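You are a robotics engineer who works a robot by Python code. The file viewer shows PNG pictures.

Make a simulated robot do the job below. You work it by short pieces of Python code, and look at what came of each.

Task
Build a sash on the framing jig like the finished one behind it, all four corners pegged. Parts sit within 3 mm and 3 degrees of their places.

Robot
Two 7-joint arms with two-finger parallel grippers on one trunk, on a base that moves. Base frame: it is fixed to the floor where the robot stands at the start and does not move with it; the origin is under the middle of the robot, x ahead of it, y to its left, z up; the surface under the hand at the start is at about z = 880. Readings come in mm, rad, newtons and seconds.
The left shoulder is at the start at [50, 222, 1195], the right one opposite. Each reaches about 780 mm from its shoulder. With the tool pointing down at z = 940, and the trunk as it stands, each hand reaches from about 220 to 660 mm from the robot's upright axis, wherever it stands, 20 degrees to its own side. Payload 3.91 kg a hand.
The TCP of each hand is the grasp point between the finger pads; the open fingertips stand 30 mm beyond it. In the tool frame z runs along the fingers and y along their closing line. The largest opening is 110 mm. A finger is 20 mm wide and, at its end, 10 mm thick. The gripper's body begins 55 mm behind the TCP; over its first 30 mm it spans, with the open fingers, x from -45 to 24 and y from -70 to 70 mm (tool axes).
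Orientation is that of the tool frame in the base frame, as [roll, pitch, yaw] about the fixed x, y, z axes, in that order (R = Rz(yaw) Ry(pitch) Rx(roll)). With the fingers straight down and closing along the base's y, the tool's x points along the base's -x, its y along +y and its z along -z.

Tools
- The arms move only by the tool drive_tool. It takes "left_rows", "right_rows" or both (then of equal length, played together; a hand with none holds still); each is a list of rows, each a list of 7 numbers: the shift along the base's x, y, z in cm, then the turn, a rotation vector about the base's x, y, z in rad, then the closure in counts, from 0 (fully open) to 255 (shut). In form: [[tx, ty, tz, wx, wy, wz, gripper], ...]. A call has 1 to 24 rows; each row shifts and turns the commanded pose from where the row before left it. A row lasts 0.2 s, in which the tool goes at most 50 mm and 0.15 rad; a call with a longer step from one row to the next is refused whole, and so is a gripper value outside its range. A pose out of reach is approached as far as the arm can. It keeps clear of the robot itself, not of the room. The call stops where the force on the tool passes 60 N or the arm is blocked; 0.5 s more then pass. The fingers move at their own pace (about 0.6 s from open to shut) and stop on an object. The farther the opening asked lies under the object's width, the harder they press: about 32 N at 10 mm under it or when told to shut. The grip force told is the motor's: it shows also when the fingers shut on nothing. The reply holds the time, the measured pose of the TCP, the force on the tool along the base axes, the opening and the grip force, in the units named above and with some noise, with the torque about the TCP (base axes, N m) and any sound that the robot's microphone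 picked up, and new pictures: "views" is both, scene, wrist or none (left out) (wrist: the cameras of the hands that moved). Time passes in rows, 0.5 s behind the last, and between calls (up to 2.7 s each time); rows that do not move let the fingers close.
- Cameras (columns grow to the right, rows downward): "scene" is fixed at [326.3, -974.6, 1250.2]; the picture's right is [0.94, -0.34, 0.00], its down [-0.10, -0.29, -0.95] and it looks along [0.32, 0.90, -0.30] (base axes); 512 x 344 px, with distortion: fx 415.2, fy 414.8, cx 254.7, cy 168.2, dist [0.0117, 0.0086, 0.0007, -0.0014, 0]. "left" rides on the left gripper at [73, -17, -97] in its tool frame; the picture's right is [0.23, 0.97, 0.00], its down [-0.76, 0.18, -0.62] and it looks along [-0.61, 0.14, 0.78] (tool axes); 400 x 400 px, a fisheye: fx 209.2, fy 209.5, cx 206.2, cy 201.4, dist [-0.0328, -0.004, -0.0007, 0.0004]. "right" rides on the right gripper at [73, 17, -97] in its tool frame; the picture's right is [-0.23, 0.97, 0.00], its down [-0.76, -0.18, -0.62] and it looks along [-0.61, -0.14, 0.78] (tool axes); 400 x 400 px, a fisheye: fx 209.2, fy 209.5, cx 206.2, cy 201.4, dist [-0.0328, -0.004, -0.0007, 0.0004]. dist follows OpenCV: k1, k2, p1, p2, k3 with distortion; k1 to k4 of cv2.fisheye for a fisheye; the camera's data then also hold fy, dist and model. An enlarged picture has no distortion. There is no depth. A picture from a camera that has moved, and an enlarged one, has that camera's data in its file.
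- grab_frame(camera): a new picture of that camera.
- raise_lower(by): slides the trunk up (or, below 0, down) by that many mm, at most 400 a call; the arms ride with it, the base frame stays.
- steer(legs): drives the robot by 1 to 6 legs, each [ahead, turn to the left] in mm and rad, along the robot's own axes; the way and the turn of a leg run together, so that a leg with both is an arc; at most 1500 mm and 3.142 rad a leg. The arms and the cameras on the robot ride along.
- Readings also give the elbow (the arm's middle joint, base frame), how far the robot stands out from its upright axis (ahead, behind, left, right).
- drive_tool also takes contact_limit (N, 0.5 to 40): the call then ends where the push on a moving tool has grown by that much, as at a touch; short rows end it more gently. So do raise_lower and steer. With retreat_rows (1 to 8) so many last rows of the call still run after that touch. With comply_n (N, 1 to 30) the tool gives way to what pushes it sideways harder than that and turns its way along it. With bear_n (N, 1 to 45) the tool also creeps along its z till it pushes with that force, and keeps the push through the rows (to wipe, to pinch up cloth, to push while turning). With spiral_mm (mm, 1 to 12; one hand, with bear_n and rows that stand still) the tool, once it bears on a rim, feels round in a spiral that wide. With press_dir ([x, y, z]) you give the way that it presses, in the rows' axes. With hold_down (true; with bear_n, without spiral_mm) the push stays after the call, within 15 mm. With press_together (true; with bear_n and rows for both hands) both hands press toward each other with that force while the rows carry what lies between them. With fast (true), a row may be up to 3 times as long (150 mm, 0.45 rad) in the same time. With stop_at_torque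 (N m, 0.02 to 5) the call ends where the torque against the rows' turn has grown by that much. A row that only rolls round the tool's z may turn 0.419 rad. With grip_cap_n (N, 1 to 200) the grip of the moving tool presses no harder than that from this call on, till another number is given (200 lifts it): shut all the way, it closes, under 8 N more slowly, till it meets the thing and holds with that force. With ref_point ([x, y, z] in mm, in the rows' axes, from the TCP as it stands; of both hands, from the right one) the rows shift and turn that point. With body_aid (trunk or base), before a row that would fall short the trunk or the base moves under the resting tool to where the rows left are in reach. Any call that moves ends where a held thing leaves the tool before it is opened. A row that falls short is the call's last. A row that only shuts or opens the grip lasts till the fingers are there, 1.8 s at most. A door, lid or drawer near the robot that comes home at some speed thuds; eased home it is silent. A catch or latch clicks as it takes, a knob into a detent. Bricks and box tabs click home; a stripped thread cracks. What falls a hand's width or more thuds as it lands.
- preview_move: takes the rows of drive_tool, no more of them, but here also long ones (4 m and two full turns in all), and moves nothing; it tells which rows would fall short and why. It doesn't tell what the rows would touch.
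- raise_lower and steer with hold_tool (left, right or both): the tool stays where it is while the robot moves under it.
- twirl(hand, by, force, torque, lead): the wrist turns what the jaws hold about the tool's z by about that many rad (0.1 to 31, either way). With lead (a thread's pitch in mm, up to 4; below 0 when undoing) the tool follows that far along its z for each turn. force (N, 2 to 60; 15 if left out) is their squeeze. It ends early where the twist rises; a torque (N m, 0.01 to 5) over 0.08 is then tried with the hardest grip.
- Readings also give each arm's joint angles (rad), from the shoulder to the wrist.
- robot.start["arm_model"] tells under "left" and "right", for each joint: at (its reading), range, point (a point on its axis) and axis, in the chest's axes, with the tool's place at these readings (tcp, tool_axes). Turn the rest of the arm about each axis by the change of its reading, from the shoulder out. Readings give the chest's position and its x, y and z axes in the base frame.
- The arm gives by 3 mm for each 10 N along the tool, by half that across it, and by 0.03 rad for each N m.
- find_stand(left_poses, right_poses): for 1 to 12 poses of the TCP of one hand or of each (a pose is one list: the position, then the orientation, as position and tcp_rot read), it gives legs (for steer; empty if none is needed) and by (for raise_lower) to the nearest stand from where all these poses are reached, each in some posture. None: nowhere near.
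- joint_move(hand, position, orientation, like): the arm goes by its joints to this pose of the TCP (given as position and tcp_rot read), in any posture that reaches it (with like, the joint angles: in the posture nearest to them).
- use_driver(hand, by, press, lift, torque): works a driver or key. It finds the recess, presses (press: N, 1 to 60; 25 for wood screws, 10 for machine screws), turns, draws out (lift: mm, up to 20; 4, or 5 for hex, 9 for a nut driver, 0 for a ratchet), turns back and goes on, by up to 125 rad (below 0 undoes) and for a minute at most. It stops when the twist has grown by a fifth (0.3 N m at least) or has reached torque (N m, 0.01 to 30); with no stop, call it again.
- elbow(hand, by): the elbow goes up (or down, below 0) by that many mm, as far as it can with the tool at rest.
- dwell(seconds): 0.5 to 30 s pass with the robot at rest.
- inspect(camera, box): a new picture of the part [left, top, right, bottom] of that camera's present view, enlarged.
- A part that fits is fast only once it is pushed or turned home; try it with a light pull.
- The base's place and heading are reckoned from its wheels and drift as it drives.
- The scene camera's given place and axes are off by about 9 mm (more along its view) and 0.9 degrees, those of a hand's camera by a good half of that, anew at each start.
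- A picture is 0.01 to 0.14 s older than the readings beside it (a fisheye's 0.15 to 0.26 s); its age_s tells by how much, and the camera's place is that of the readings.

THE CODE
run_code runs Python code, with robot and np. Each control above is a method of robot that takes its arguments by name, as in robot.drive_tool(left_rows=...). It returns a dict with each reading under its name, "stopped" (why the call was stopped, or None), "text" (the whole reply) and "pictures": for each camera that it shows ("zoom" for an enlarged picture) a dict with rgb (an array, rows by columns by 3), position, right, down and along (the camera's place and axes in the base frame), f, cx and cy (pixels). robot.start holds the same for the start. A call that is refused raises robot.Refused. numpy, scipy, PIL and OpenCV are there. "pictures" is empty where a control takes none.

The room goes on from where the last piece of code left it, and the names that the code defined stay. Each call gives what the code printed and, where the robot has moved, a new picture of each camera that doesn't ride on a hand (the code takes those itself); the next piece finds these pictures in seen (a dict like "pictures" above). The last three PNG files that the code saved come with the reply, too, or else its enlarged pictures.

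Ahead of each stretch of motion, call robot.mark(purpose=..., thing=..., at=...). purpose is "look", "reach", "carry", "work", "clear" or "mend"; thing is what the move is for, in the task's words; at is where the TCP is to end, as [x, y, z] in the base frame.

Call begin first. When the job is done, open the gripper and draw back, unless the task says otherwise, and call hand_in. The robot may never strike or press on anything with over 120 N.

Request:
begin()

```text
The code runs in /workdir/runs/start0.
time_s: 0.0
left_position: [306.3, 262.5, 1224.4]
left_tcp_rot: [-3.141, -0.001, -3.14]
left_ft_force: [0.3, -0.5, -1.3]
left_moment: [-0.03, 0.0, 0.02]
left_opening: 109.8
left_finger_force: 0.1
left_joint angles: [-0.093, 2.26, 0.599, 2.046, -0.757, 1.6, -2.405]
left_elbow: [85.7, 448.8, 1390.9]
right_position: [341.6, -18.8, 1240.4]
right_tcp_rot: [3.14, 0.002, 3.14]
right_ft_force: [0.8, -0.7, 0.3]
right_moment: [-0.03, 0.0, 0.02]
right_opening: 109.9
right_finger_force: 0.0
right_joint angles: [1.984, 0.271, -1.244, 1.655, -1.107, 1.939, -1.6]
right_elbow: [314.0, -281.0, 1318.4]
trunk travel left (down, up): [-437.0, 46.0]
robot x, y, heading: [1.3, -1.4, -0.0]
stands out: [392.0, 293.0, 519.0, 346.0]
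chest position: [0.5, -0.3, 1194.7]
chest axes: [[1.0, 0.0, 0.0], [0.0, 1.0, 0.0], [0.0, 0.0, 1.0]]
at 0 s; pictures: scene
```

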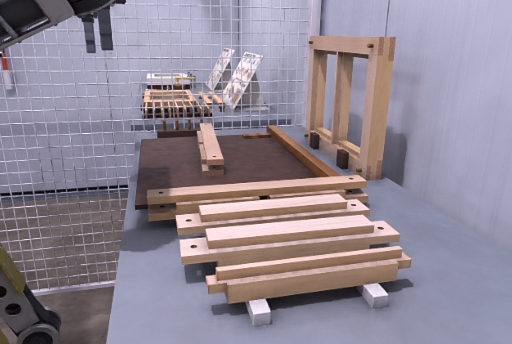

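```python
from PIL import Image
import cv2, json
print(robot.start.keys())
print(robot.start['arm_model'])
def save(p,name,scale=1):
    im=Image.fromarray(np.asarray(p['rgb']).astype(np.uint8))
    if scale!=1: im=im.resize((int(im.width*scale),int(im.height*scale)),Image.LANCZOS)
    im.save(name)
P0={}
for c in ['scene','left','right']:
    r=robot.grab_frame(camera=c)
    p=r['pictures'][c]; P0[c]=p
    print(c,{k:v for k,v in p.items() if k!='rgb'})
    save(p,c+'0.png',2.5)
```

```text
dict_keys(['stopped', 'text', 'time_s', 'left_position', 'left_tcp_rot', 'left_ft_force', 'left_moment', 'left_opening', 'left_finger_force', 'left_joint angles', 'left_elbow', 'right_position', 'right_tcp_rot', 'right_ft_force', 'right_moment', 'right_opening', 'right_finger_force', 'right_joint angles', 'right_elbow', 'trunk travel left (down, up)', 'robot x, y, heading', 'stands out', 'chest position', 'chest axes', 'pictures', 'arm_model'])
{'left': {'at': [-0.09215, 2.26003, 0.59935, 2.04483, -0.7566, 1.59959, -2.40524], 'range': [[-1.15192, 2.96706], [-0.40143, 2.56563], [-2.56563, 2.56563], [0.03491, 2.51327], [-2.86234, 2.86234], [-2.00713, 2.00713], [-3.00197, 3.00197]], 'point': [[50.0, 157.8, 0.0], [50.0, 222.2, 0.0], [55.2, 291.1, 56.5], [84.7, 444.7, 195.6], [161.8, 393.3, 212.8], [306.8, 261.8, 218.5], [306.8, 261.8, 163.5]], 'axis': [[0.0, -1.0, 0.0], [0.9958, 0.0, -0.0921], [-0.0586, -0.7717, -0.6332], [0.503, 0.5251, -0.6865], [-0.7405, 0.6714, -0.029], [0.6717, 0.7408, -0.0004], [0.0001, 0.0004, 1.0]], 'slides': [False, False, False, False, False, False, False], 'tcp': [306.8, 261.7, 28.5], 'tool_axes': [[-1.0, 0.0002, 0.0001], [0.0002, 1.0, -0.0004], [-0.0001, -0.0004, -1.0]]}, 'right': {'at': [1.98409, 0.27, -1.24407, 1.65492, -1.10584, 1.93819, -1.60012], 'range':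 [[-1.15192, 2.96706], [-0.40143, 2.56563], [-2.56563, 2.56563], [0.03491, 2.51327], [-2.86234, 2.86234], [-2.00713, 2.00713], [-3.00197, 3.00197]], 'point': [[50.0, -157.8, 0.0], [50.0, -222.2, 0.0], [128.8, -246.1, 34.6], [314.7, -283.4, 123.1], [335.1, -201.3, 164.8], [340.5, -18.8, 235.6], [340.6, -18.6, 180.6]], 'axis': [[0.0, -1.0, 0.0], [0.4016, 0.0, -0.9158], [0.8826, -0.2668, 0.387], [-0.4588, -0.3094, 0.833], [0.028, 0.9319, 0.3615], [-0.9995, 0.0304, -0.0009], [0.001, 0.0025, -1.0]], 'slides': [False, False, False, False, False, False, False], 'tcp': [340.7, -18.3, 45.6], 'tool_axes': [[-1.0, 0.0011, -0.001], [0.0011, 1.0, 0.0025], [0.001, 0.0025, -1.0]]}}
scene {'position': array([ 326.3, -974.6, 1250.2]), 'right': array([ 0.9409, -0.3386,  0.    ]), 'down': array([-0.1028, -0.2856, -0.9528]), 'along': array([ 0.3226,  0.8965, -0.3035]), 'f': 415.2, 'cx': 254.7, 'cy': 168.2, 'fy': 414.8, 'dist': array([ 0.0117,  0.0086,  0.0007, -0.0014,  0.    ]), 'model': 'radial', 'age_s': 0.021}
left {'position': array([ 234.1,  245.5, 1319.4]), 'right': array([-2.277e-01,  9.738e-01, -5.000e-04]), 'down': array([0.7625, 0.1786, 0.6218]), 'along': array([ 0.6056,  0.1412, -0.7831]), 'f': 209.2, 'cx': 206.2, 'cy': 201.4, 'fy': 209.5, 'dist': array([-0.0328, -0.004 , -0.0007,  0.0004]), 'model': 'fisheye', 'age_s': 0.166}
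right {'position': array([ 268.4,   -2.6, 1338.7]), 'right': array([0.2277, 0.9737, 0.0021]), 'down': array([ 0.7609, -0.1793,  0.6236]), 'along': array([ 0.6076, -0.1405, -0.7817]), 'f': 209.2, 'cx': 206.2, 'cy': 201.4, 'fy': 209.5, 'dist': array([-0.0328, -0.004 , -0.0007,  0.0004]), 'model': 'fisheye', 'age_s': 0.199}
at 0 s; pictures: scene0.png, left0.png, right0.png
```

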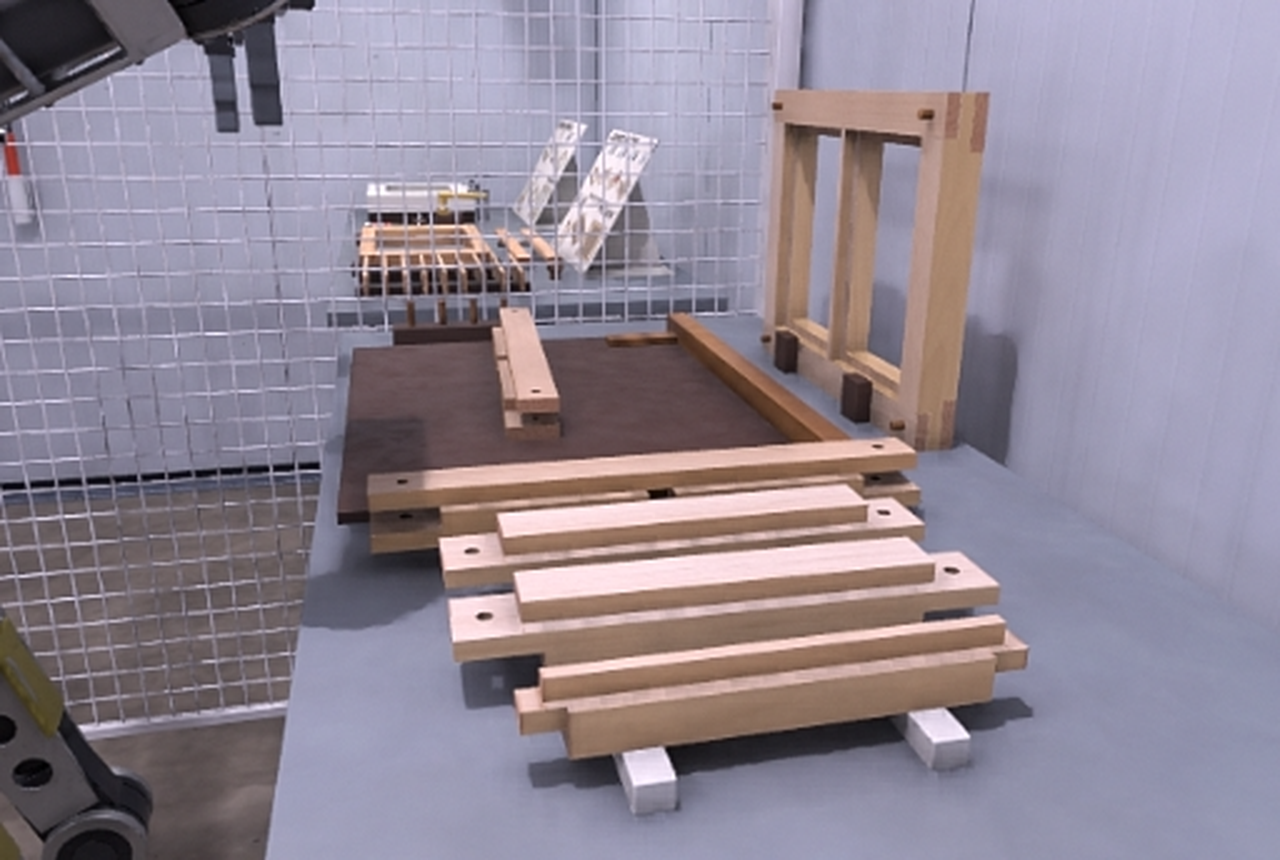

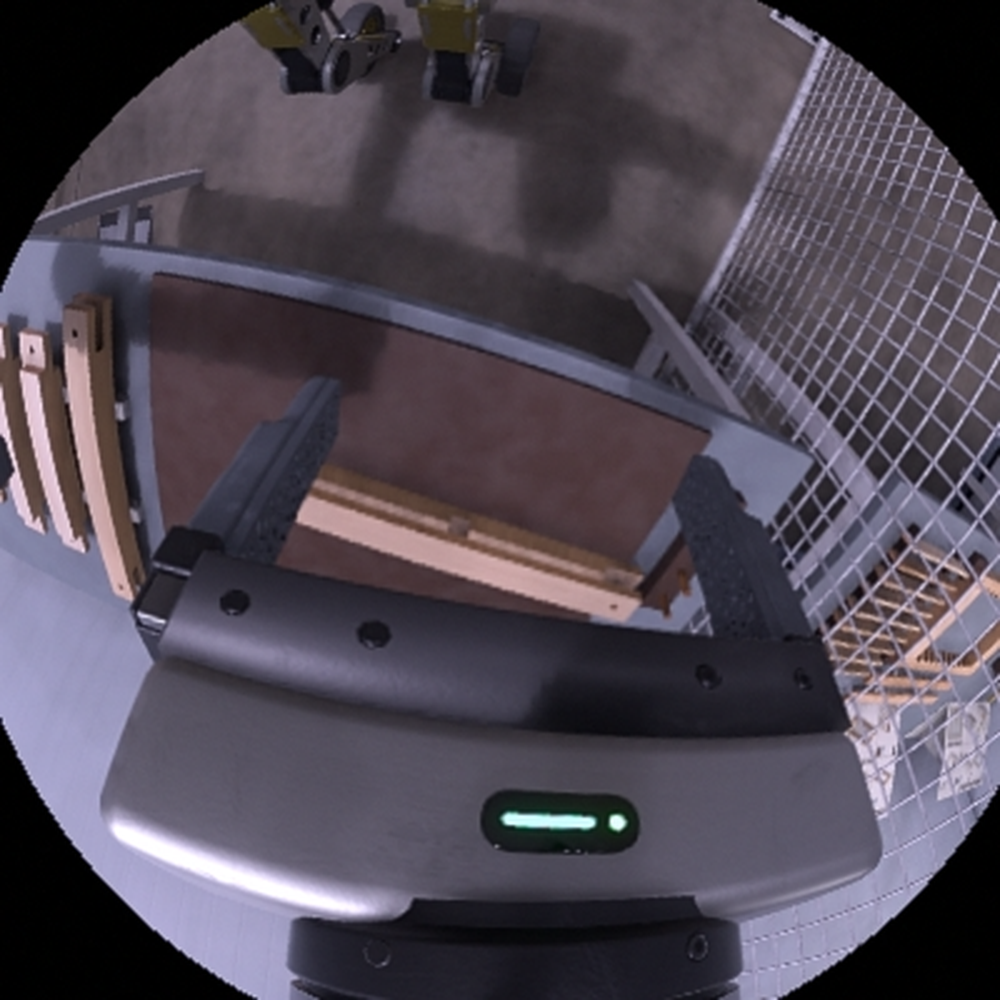

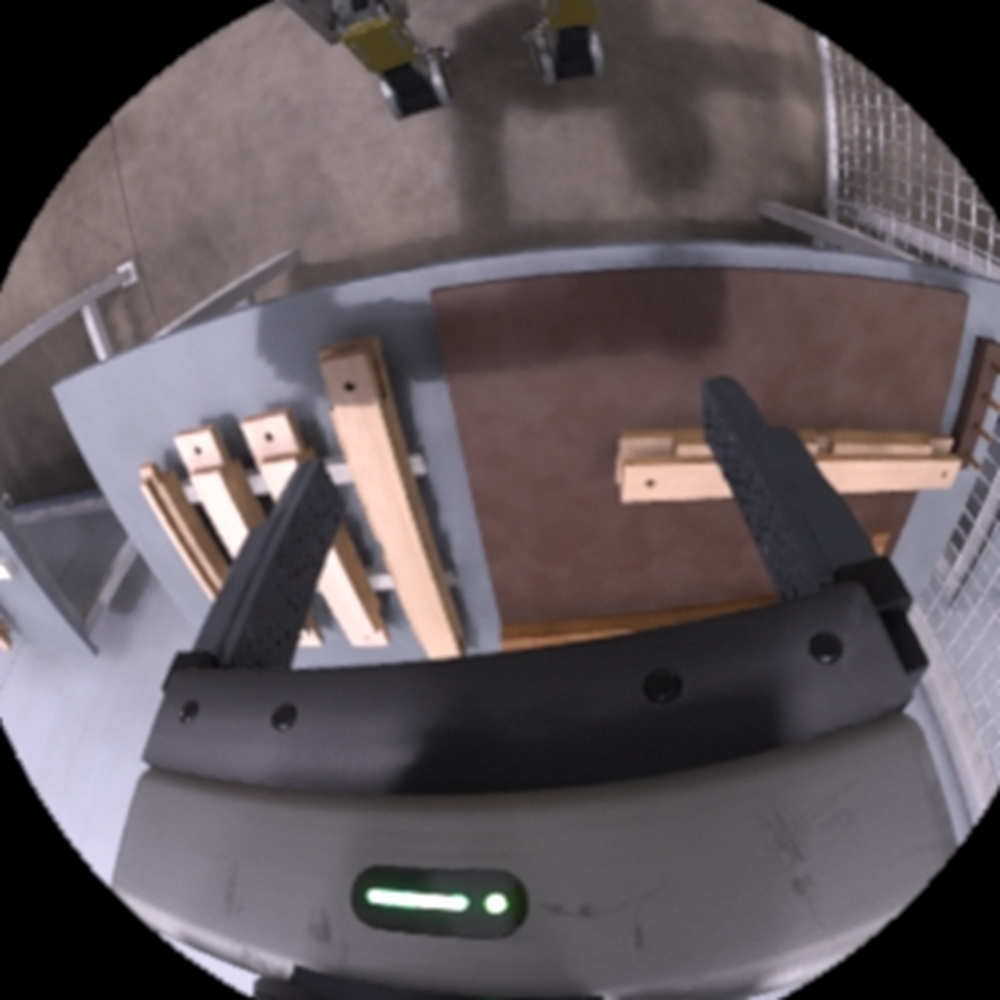

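```python
Z={}
def zoom(cam,box,name):
    r=robot.inspect(camera=cam,box=box)
    p=r['pictures']['zoom']; Z[name]=p
    print(name,p['rgb'].shape,{k:(np.round(v,4).tolist() if isinstance(v,np.ndarray) else v) for k,v in p.items() if k!='rgb'})
    s=1000/max(p['rgb'].shape[:2])
    save(p,name+'.png',1)
    return p
zoom('scene',[285,25,415,190],'zs_model')
zoom('scene',[135,165,305,330],'zs_partsL')
zoom('scene',[280,165,430,315],'zs_partsR')
```

```text
zs_model (346, 512, 3) {'position': [326.3, -974.6, 1250.2], 'right': [0.9409, -0.3386, 0.0], 'down': [-0.1028, -0.2856, -0.9528], 'along': [0.3226, 0.8965, -0.3035], 'f': 869.1, 'cx': 56.4, 'cy': 299.8, 'age_s': 0.021}
zs_partsL (346, 512, 3) {'position': [326.3, -974.6, 1250.2], 'right': [0.9409, -0.3386, 0.0], 'down': [-0.1028, -0.2856, -0.9528], 'along': [0.3226, 0.8965, -0.3035], 'f': 871.3, 'cx': 328.4, 'cy': 6.6, 'age_s': 0.021}
zs_partsR (346, 512, 3) {'position': [326.3, -974.6, 1250.2], 'right': [0.9409, -0.3386, 0.0], 'down': [-0.1028, -0.2856, -0.9528], 'along': [0.3226, 0.8965, -0.3035], 'f': 957.3, 'cx': 24.7, 'cy': 7.4, 'age_s': 0.021}
at 0 s; pictures: zs_model.png, zs_partsL.png, zs_partsR.png
```

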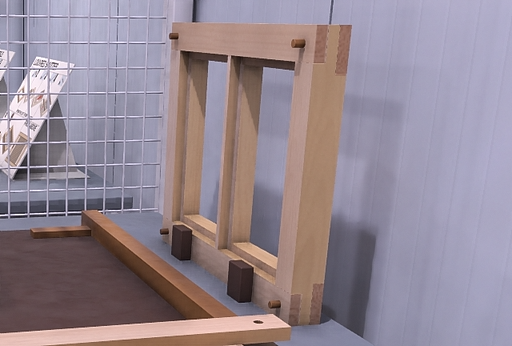

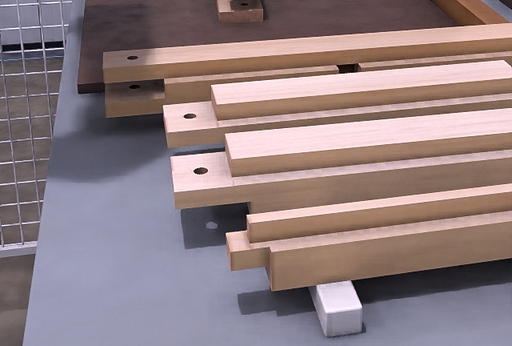

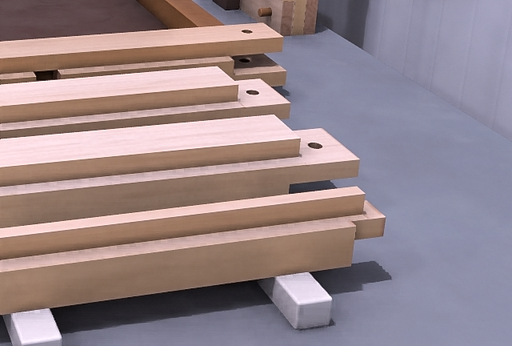

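```python
def zoom(cam,box,name,s=2,quiet=True):
    r=robot.inspect(camera=cam,box=box)
    p=r['pictures']['zoom']; Z[name]=p
    if not quiet: print(name,p['rgb'].shape,{k:(np.round(v,4).tolist() if isinstance(v,np.ndarray) else v) for k,v in p.items() if k!='rgb'})
    if s: save(p,name+'.png',s)
    return p
zoom('scene',[150,110,240,180],'zs_jigstile',2,False)
zoom('scene',[300,120,395,190],'zs_modelbot',2,False)
zoom('scene',[300,28,400,95],'zs_modeltop',2,False)
```

```text
zs_jigstile (346, 512, 3) {'position': [326.3, -974.6, 1250.2], 'right': [0.9409, -0.3386, 0.0], 'down': [-0.1028, -0.2856, -0.9528], 'along': [0.3226, 0.8965, -0.3035], 'f': 2048.6, 'cx': 550.1, 'cy': 287.4, 'age_s': 0.021}
zs_modelbot (346, 512, 3) {'position': [326.3, -974.6, 1250.2], 'right': [0.9409, -0.3386, 0.0], 'down': [-0.1028, -0.2856, -0.9528], 'along': [0.3226, 0.8965, -0.3035], 'f': 2046.2, 'cx': -201.5, 'cy': 238.0, 'age_s': 0.021}
zs_modeltop (346, 512, 3) {'position': [326.3, -974.6, 1250.2], 'right': [0.9409, -0.3386, 0.0], 'down': [-0.1028, -0.2856, -0.9528], 'along': [0.3226, 0.8965, -0.3035], 'f': 2128.4, 'cx': -232.7, 'cy': 719.9, 'age_s': 0.021}
at 0 s; pictures: zs_jigstile.png, zs_modelbot.png, zs_modeltop.png
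```

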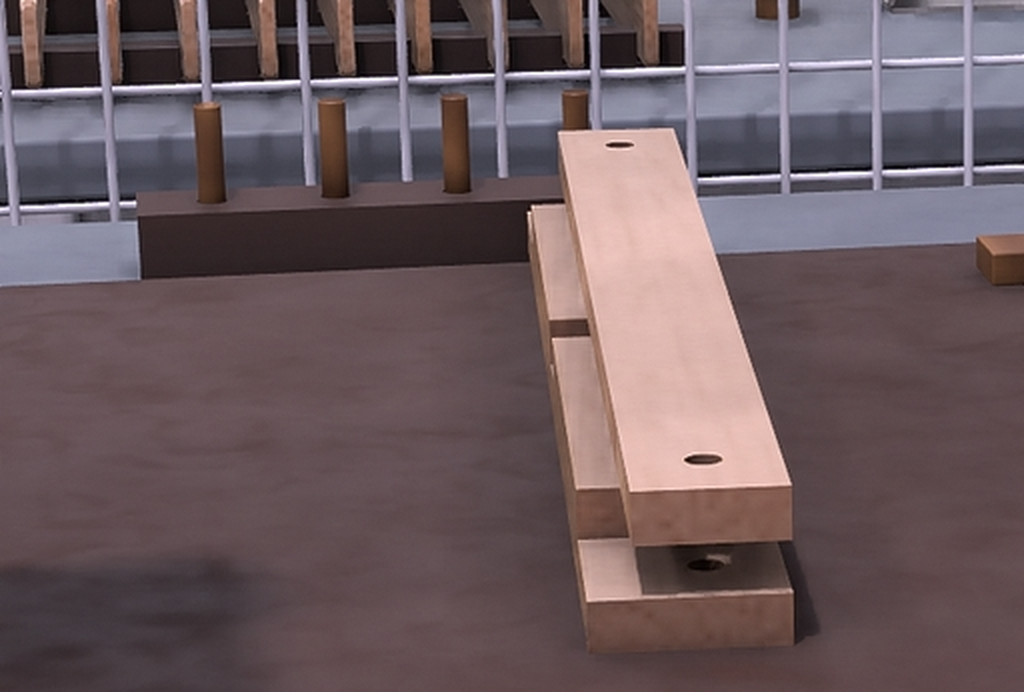

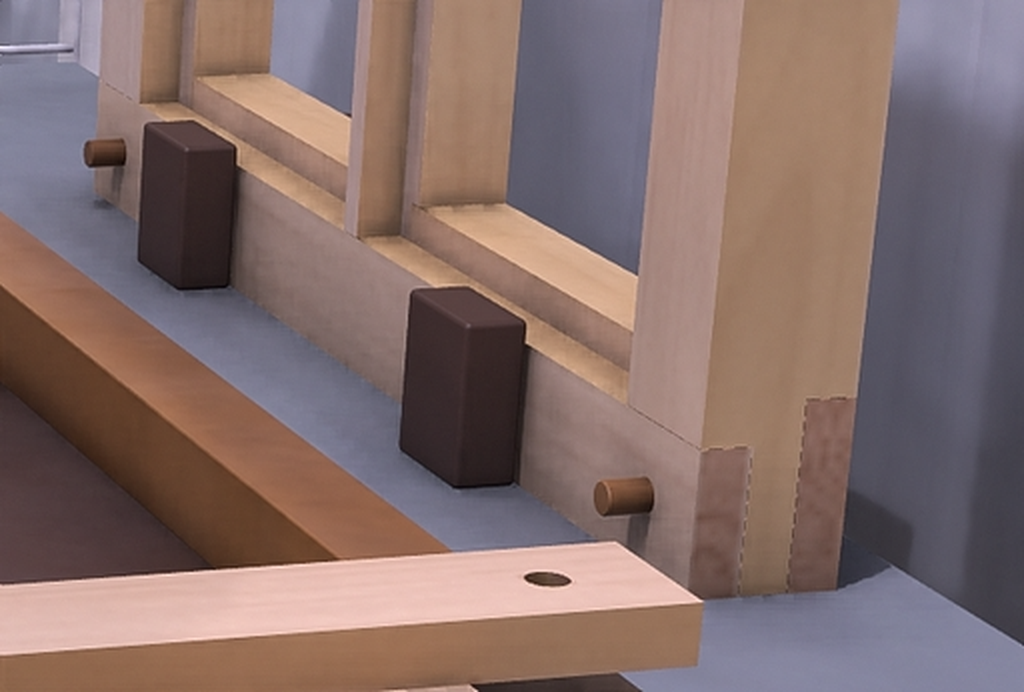

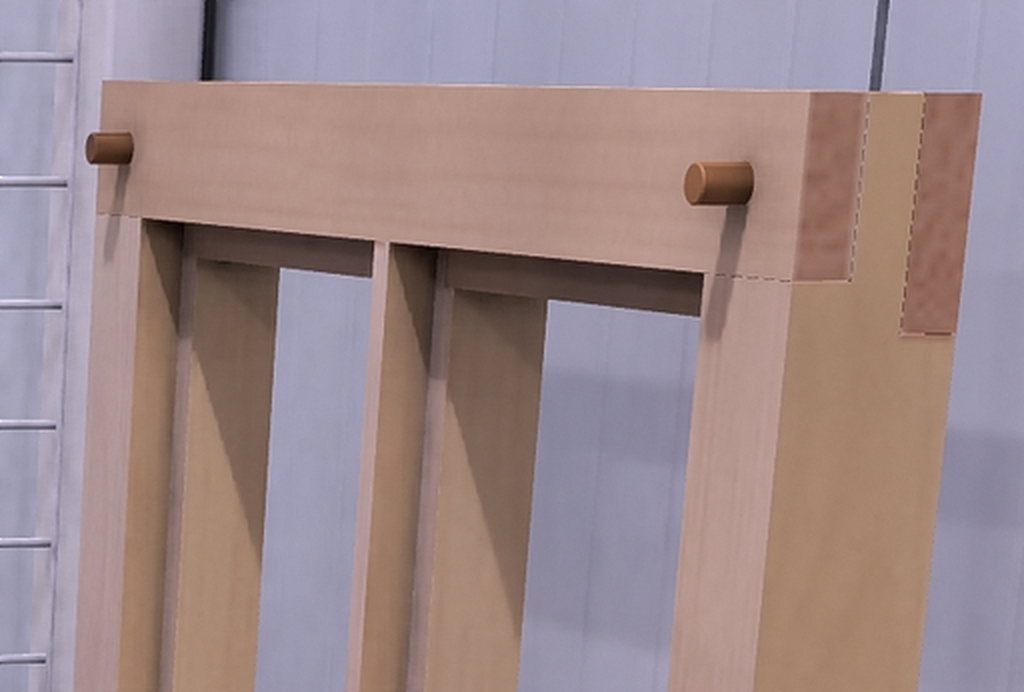

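```python
zoom('right',[45,125,195,275],'zr_parts',2,False)
zoom('right',[235,110,400,260],'zr_stile',2,False)
zoom('left',[110,130,300,280],'zl_stile',2,False)
```

```text
zr_parts (400, 400, 3) {'position': [268.4, -2.6, 1338.7], 'right': [0.2277, 0.9737, 0.0021], 'down': [0.7609, -0.1793, 0.6236], 'along': [0.6076, -0.1405, -0.7817], 'f': 387.3, 'cx': 420.6, 'cy': 204.1, 'age_s': 0.199}
zr_stile (400, 400, 3) {'position': [268.4, -2.6, 1338.7], 'right': [0.2277, 0.9737, 0.0021], 'down': [0.7609, -0.1793, 0.6236], 'along': [0.6076, -0.1405, -0.7817], 'f': 264.1, 'cx': -36.9, 'cy': 242.5, 'age_s': 0.199}
zl_stile (400, 400, 3) {'position': [234.1, 245.5, 1319.4], 'right': [-0.2277, 0.9738, -0.0005], 'down': [0.7625, 0.1786, 0.6218], 'along': [0.6056, 0.1412, -0.7831], 'f': 382.2, 'cx': 202.8, 'cy': 191.4, 'age_s': 0.166}
at 0 s; pictures: zr_parts.png, zr_stile.png, zl_stile.png
```

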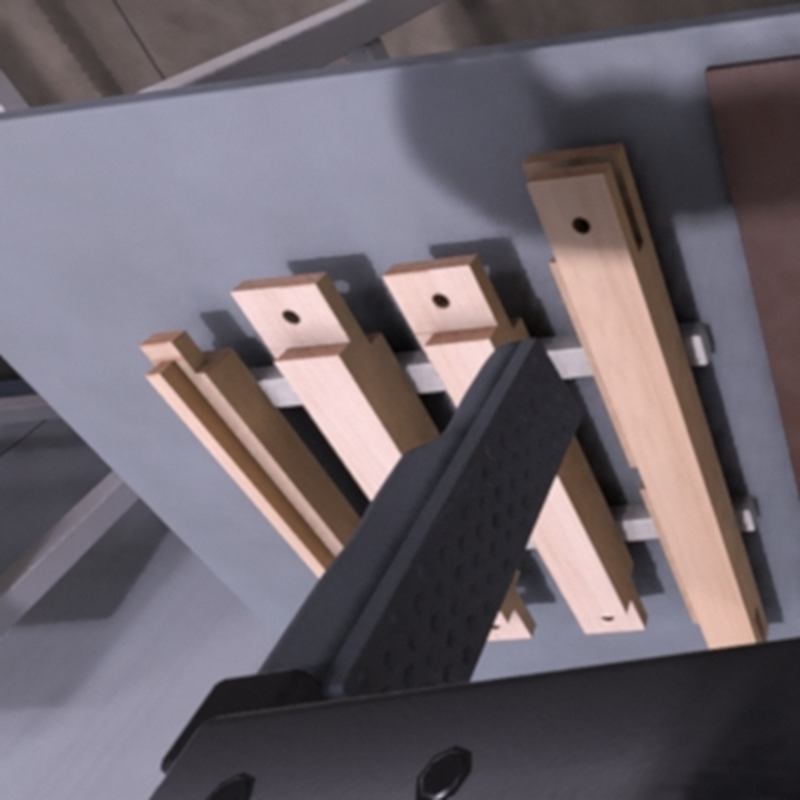

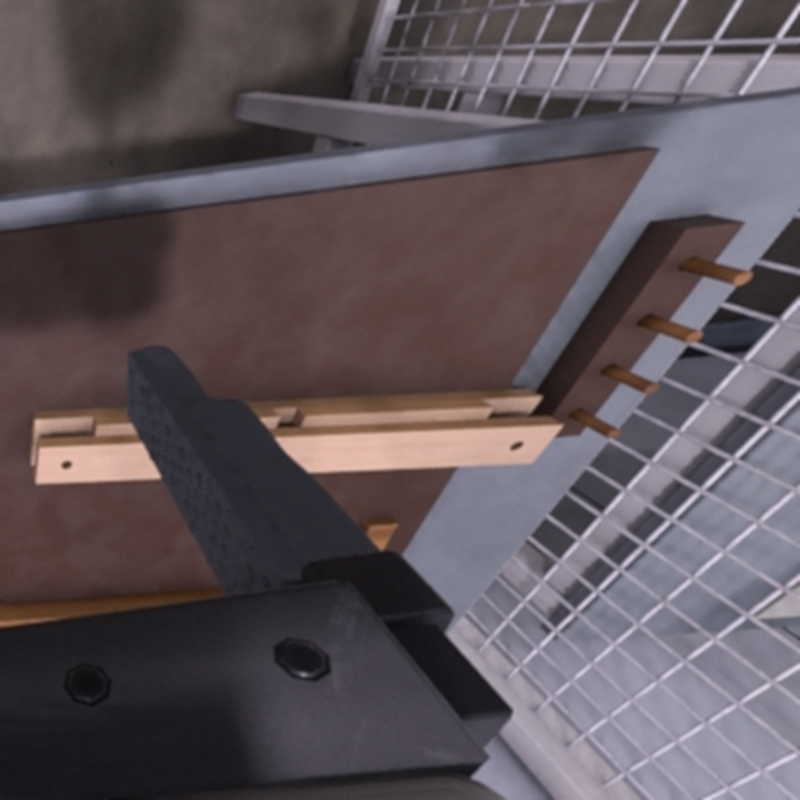

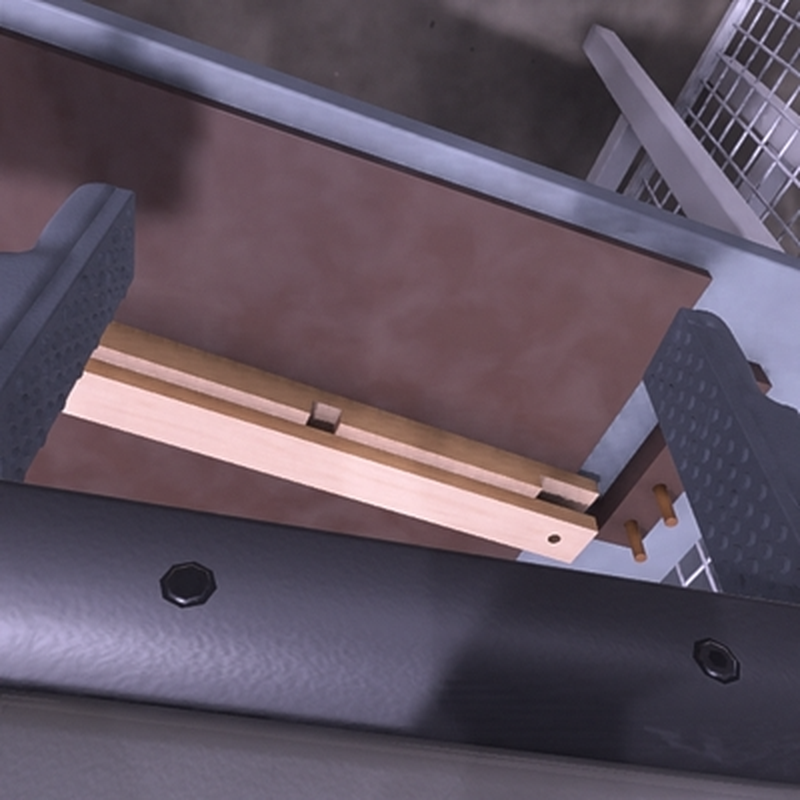

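```python
from scipy.spatial.transform import Rotation as Rot
from scipy.optimize import least_squares
np.set_printoptions(precision=2,suppress=True,linewidth=160)
def camR(p):
    R=np.array([p['right'],p['down'],p['along']],float)
    u,s,vt=np.linalg.svd(R); return u@vt
def ray(p,u,v):
    fy=p.get('fy',p['f'])
    K=np.array([[p['f'],0,p['cx']],[0,fy,p['cy']],[0,0,1]])
    pt=np.array([[[u,v]]],float)
    if p.get('model')=='fisheye': x,y=cv2.fisheye.undistortPoints(pt,K,np.array(p['dist'],float))[0,0]
    elif p.get('model')=='radial': x,y=cv2.undistortPoints(pt,K,np.array(p['dist'],float))[0,0]
    else: x,y=(u-p['cx'])/p['f'],(v-p['cy'])/fy
    d=camR(p).T@np.array([x,y,1.]); return np.array(p['position'],float),d/np.linalg.norm(d)
def proj(p,X):
    X=np.atleast_2d(X).astype(float)
    c=(X-np.array(p['position']))@camR(p).T
    fy=p.get('fy',p['f'])
    if p.get('model')=='fisheye':
        r=np.hypot(c[:,0],c[:,1]); th=np.arctan2(r,c[:,2]); k=p['dist']
        td=th*(1+k[0]*th**2+k[1]*th**4+k[2]*th**6+k[3]*th**8)
        x=c[:,0]/np.maximum(r,1e-9)*td; y=c[:,1]/np.maximum(r,1e-9)*td
    else:
        x=c[:,0]/c[:,2]; y=c[:,1]/c[:,2]
        if p.get('model')=='radial':
            k1,k2,p1,p2,k3=p['dist']; r2=x*x+y*y; f=1+k1*r2+k2*r2**2+k3*r2**3
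            x,y=x*f+2*p1*x*y+p2*(r2+2*x*x), y*f+p1*(r2+2*y*y)+2*p2*x*y
    return np.stack([p['f']*x+p['cx'],fy*y+p['cy']],1)
def onz(p,u,v,z,s=1):
    o,d=ray(p,(u+.5)/s-.5,(v+.5)/s-.5); return o+d*(z-o[2])/d[2]
def tri(obs):
    A=np.zeros((3,3));b=np.zeros(3);rs=[]
    for p,u,v,s in obs:
        o,d=ray(p,(u+.5)/s-.5,(v+.5)/s-.5); M=np.eye(3)-np.outer(d,d); A+=M;b+=M@o; rs.append((o,M))
    X=np.linalg.solve(A,b); return X,np.array([np.linalg.norm(M@(X-o)) for o,M in rs])
print('stileA hole R',tri([(Z['zs_jigstile'],703,459,2),(Z['zr_stile'],67,465,2)]))
print('stileA hole L',tri([(Z['zs_jigstile'],620,145,2),(Z['zr_stile'],517,446,2),(Z['zl_stile'],553,539,2)]))
print('stileB hole near',tri([(Z['zs_partsL'],132,57.5,1),(Z['zr_parts'],581,225,2)]))
print('rail1 hole near',tri([(Z['zs_partsL'],189.5,116,1),(Z['zr_parts'],440,300,2)]))
print('rail2 hole near',tri([(Z['zs_partsL'],200,170.5,1),(Z['zr_parts'],291,317,2)]))
print('rail1 hole far',tri([(Z['zs_partsR'],252,92,1),(Z['zr_parts'],607,617,2)]))
print('board corner near right',tri([(Z['zs_partsL'],77,84,1),(Z['zr_parts'],707,70,2)]))
print('peg1 top',tri([(Z['zs_jigstile'],207,104,2),(Z['zr_stile'],744,278,2)]))
print('peg3 top',tri([(Z['zs_jigstile'],454,96,2),(Z['zr_stile'],652,387,2),(Z['zl_stile'],671,520,2)]))
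print('peg4 top',tri([(Z['zs_jigstile'],575,91,2),(Z['zr_stile'],614,432,2),(Z['zl_stile'],641,556,2)]))
```

```text
stileA hole R (array([583.15,  58.81, 944.41]), array([1.67, 1.67]))
stileA hole L (array([652.54, 456.14, 944.5 ]), array([5.97, 0.13, 6.05]))
stileB hole near (array([ 413.67, -179.59,  951.73]), array([0.49, 0.49]))
rail1 hole near (array([ 445.99, -290.91,  934.03]), array([0.33, 0.33]))
rail2 hole near (array([ 435.71, -386.7 ,  932.68]), array([1.07, 1.07]))
rail1 hole far (array([ 765.63, -325.42,  930.29]), array([2.17, 2.17]))
board corner near right (array([365.28, -98.92, 899.6 ]), array([1.04, 1.04]))
peg1 top (array([518.43, 535.6 , 956.78]), array([2.81, 2.81]))
peg3 top (array([605.61, 528.56, 951.92]), array([7.02, 0.91, 6.4 ]))
peg4 top (array([650.67, 525.41, 950.52]), array([7.76, 0.87, 6.95]))
at 0 s; pictures: none, as the robot has not moved
```

```python
import time
def mosaic(cam,box,s=6,tile=None):
    base=robot.grab_frame(camera=cam)['pictures'][cam]
    l,t,r,b=box
    if tile is None: tile=(80,54) if cam=='scene' else (56,56)
    nx=int(np.ceil((r-l)/tile[0])); ny=int(np.ceil((b-t)/tile[1]))
    W=int((r-l)*s);H=int((b-t)*s)
    out=np.zeros((H,W,3),np.uint8)
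    M={k:v for k,v in base.items() if k!='rgb'}
    M['f']=base['f']*s;M['fy']=base['fy']*s;M['cx']=(base['cx']+.5-l)*s-.5;M['cy']=(base['cy']+.5-t)*s-.5
    K=np.array([[M['f'],0,M['cx']],[0,M['fy'],M['cy']],[0,0,1]])
    xs=np.linspace(l,r,nx+1).round().astype(int); ys=np.linspace(t,b,ny+1).round().astype(int)
    hh,ww=base['rgb'].shape[:2]
    for i in range(nx):
        for j in range(ny):
            bx=[int(max(xs[i]-2,0)),int(max(ys[j]-2,0)),int(min(xs[i+1]+2,ww)),int(min(ys[j+1]+2,hh))]
            try: z=robot.inspect(camera=cam,box=bx)['pictures']['zoom']
            except robot.Refused as e:
                print('refused',bx,e); continue
            u0,u1,v0,v1=int((xs[i]-l)*s),int((xs[i+1]-l)*s),int((ys[j]-t)*s),int((ys[j+1]-t)*s)
            U,V=np.meshgrid(np.arange(u0,u1),np.arange(v0,v1))
            pts=np.stack([U,V],-1).reshape(-1,1,2).astype(np.float64)
            if base['model']=='fisheye': n=cv2.fisheye.undistortPoints(pts,K,np.array(base['dist'],float))
            else: n=cv2.undistortPoints(pts,K,np.array(base['dist'],float))
            n=n.reshape(U.shape+(2,))
            mx=(n[...,0]*z['f']+z['cx']).astype(np.float32); my=(n[...,1]*z['f']+z['cy']).astype(np.float32)
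            out[v0:v1,u0:u1]=cv2.remap(np.asarray(z['rgb']).astype(np.uint8),mx,my,cv2.INTER_CUBIC)
    M['rgb']=out; M['cam']=cam
    return M
t0=time.time()
S0=mosaic('scene',[110,30,430,335])
print(time.time()-t0,S0['rgb'].shape)
def crop(M,box,name,s=1,grid=True,pts=None):
    l,t,r,b=[int(v) for v in box]
    im=Image.fromarray(M['rgb']).crop((l,t,r,b))
    im=np.array(im.resize((int(im.width*s),int(im.height*s)),Image.BICUBIC))
    if grid:
        st=100 if (r-l)>500 else 50 if (r-l)>200 else 20
        for x in range((l//st+1)*st,r,st):
            X=int((x+.5-l)*s); cv2.line(im,(X,0),(X,10),(0,255,0),1); cv2.putText(im,str(x),(X-12,22),0,.4,(0,255,0),1)
        for y in range((t//st+1)*st,b,st):
            Y=int((y+.5-t)*s); cv2.line(im,(0,Y),(10,Y),(0,255,0),1); cv2.putText(im,str(y),(12,Y+4),0,.4,(0,255,0),1)
    Image.fromarray(im).save(name)
crop(S0,[150,800,1150,1800],'a.png')
crop(S0,[900,800,1900,1800],'b.png')
crop(S0,[100,450,1500,1100],'c.png')
```

```text
14.644048690795898 (1830, 1920, 3)
at 0 s; pictures: a.png, b.png, c.png
```

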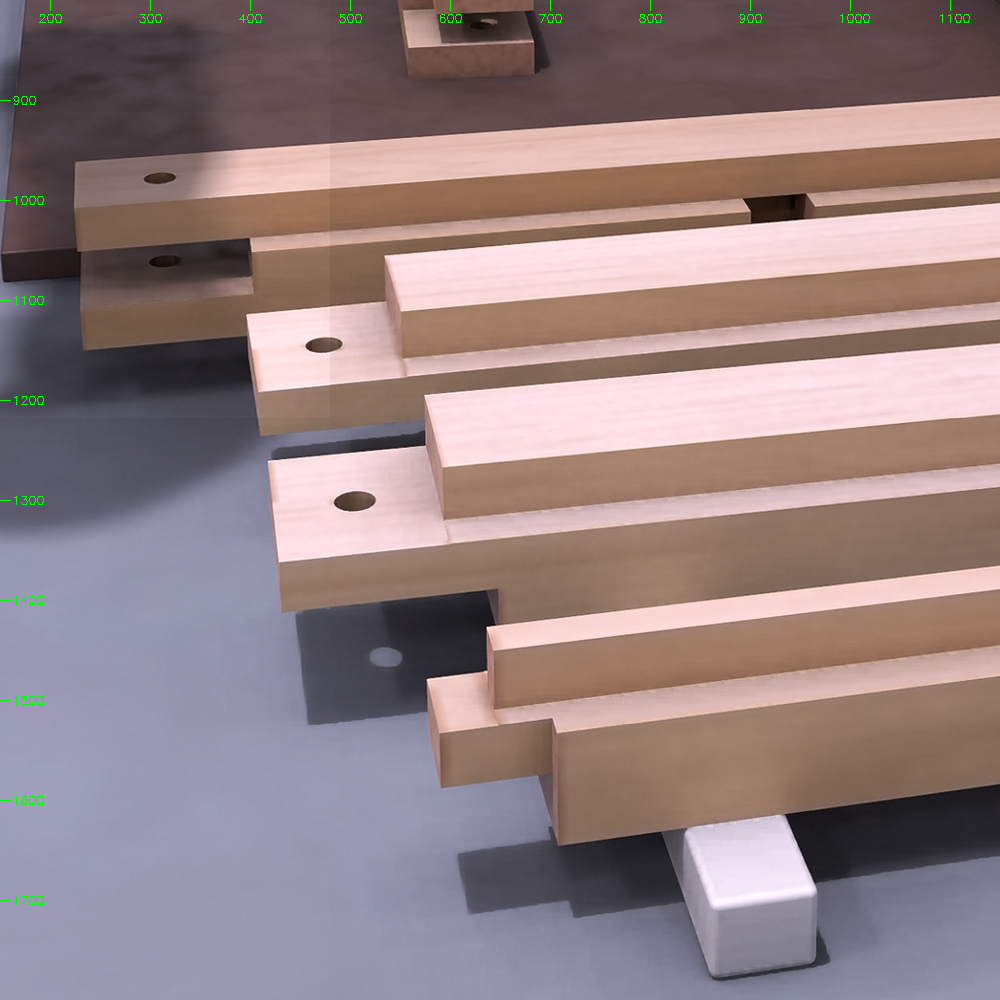

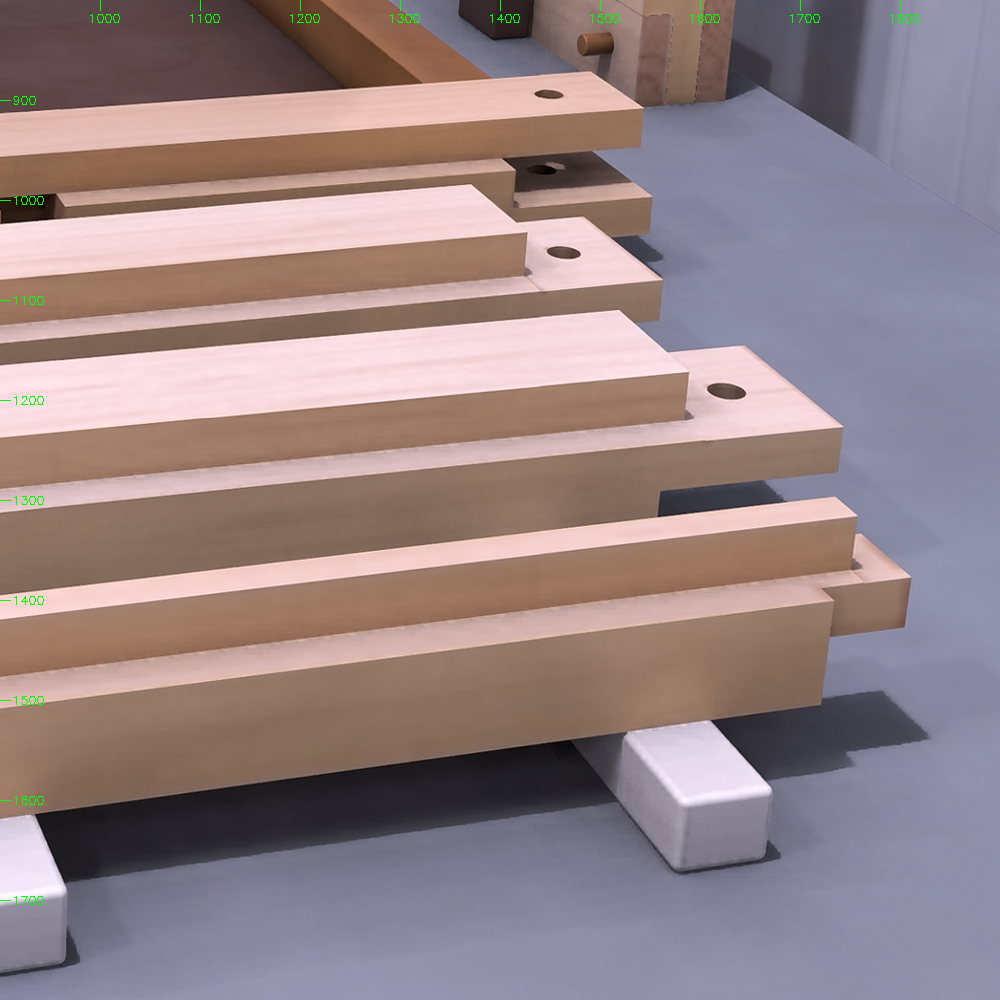

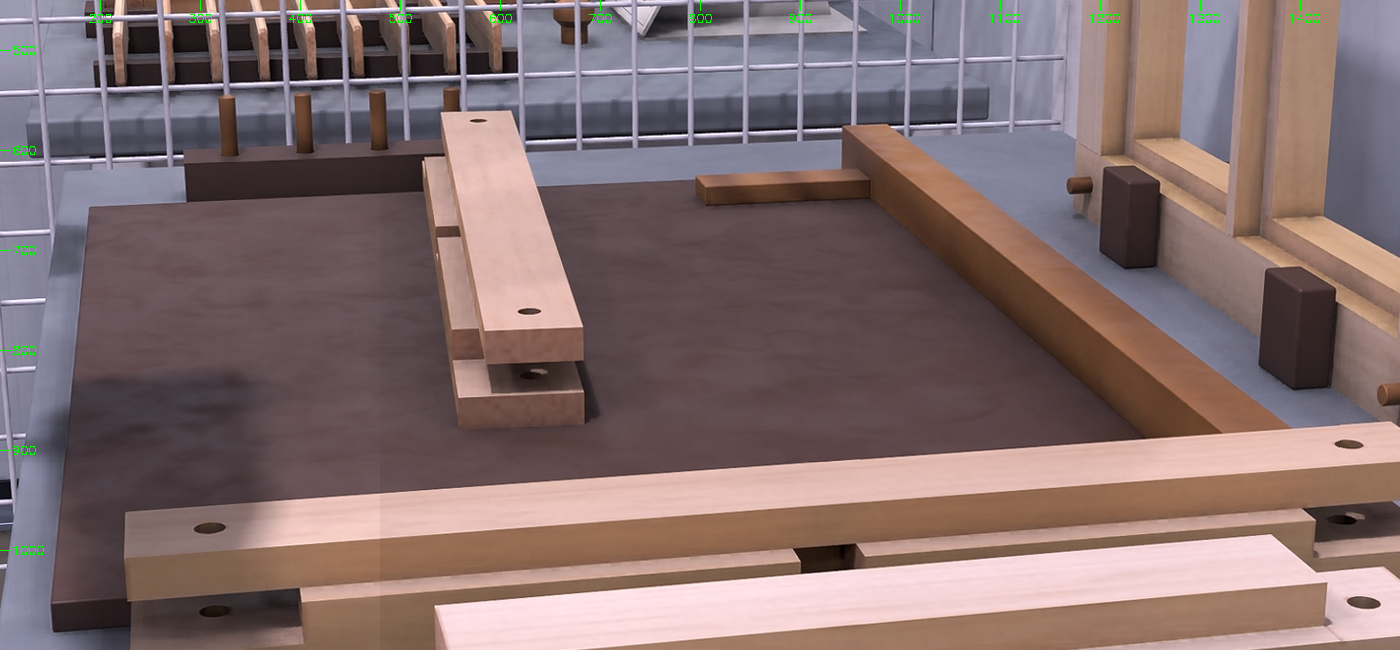

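```python
t0=time.time()
R0=mosaic('right',[10,90,400,280],s=5)
L0=mosaic('left',[0,85,340,265],s=5)
print(time.time()-t0,R0['rgb'].shape,L0['rgb'].shape)
crop(R0,[0,0,1100,950],'a.png')
crop(R0,[900,0,1950,950],'b.png')
crop(L0,[0,0,1700,900],'c.png')
```

```text
38.82380437850952 (950, 1950, 3) (900, 1700, 3)
at 0 s; pictures: a.png, b.png, c.png
```

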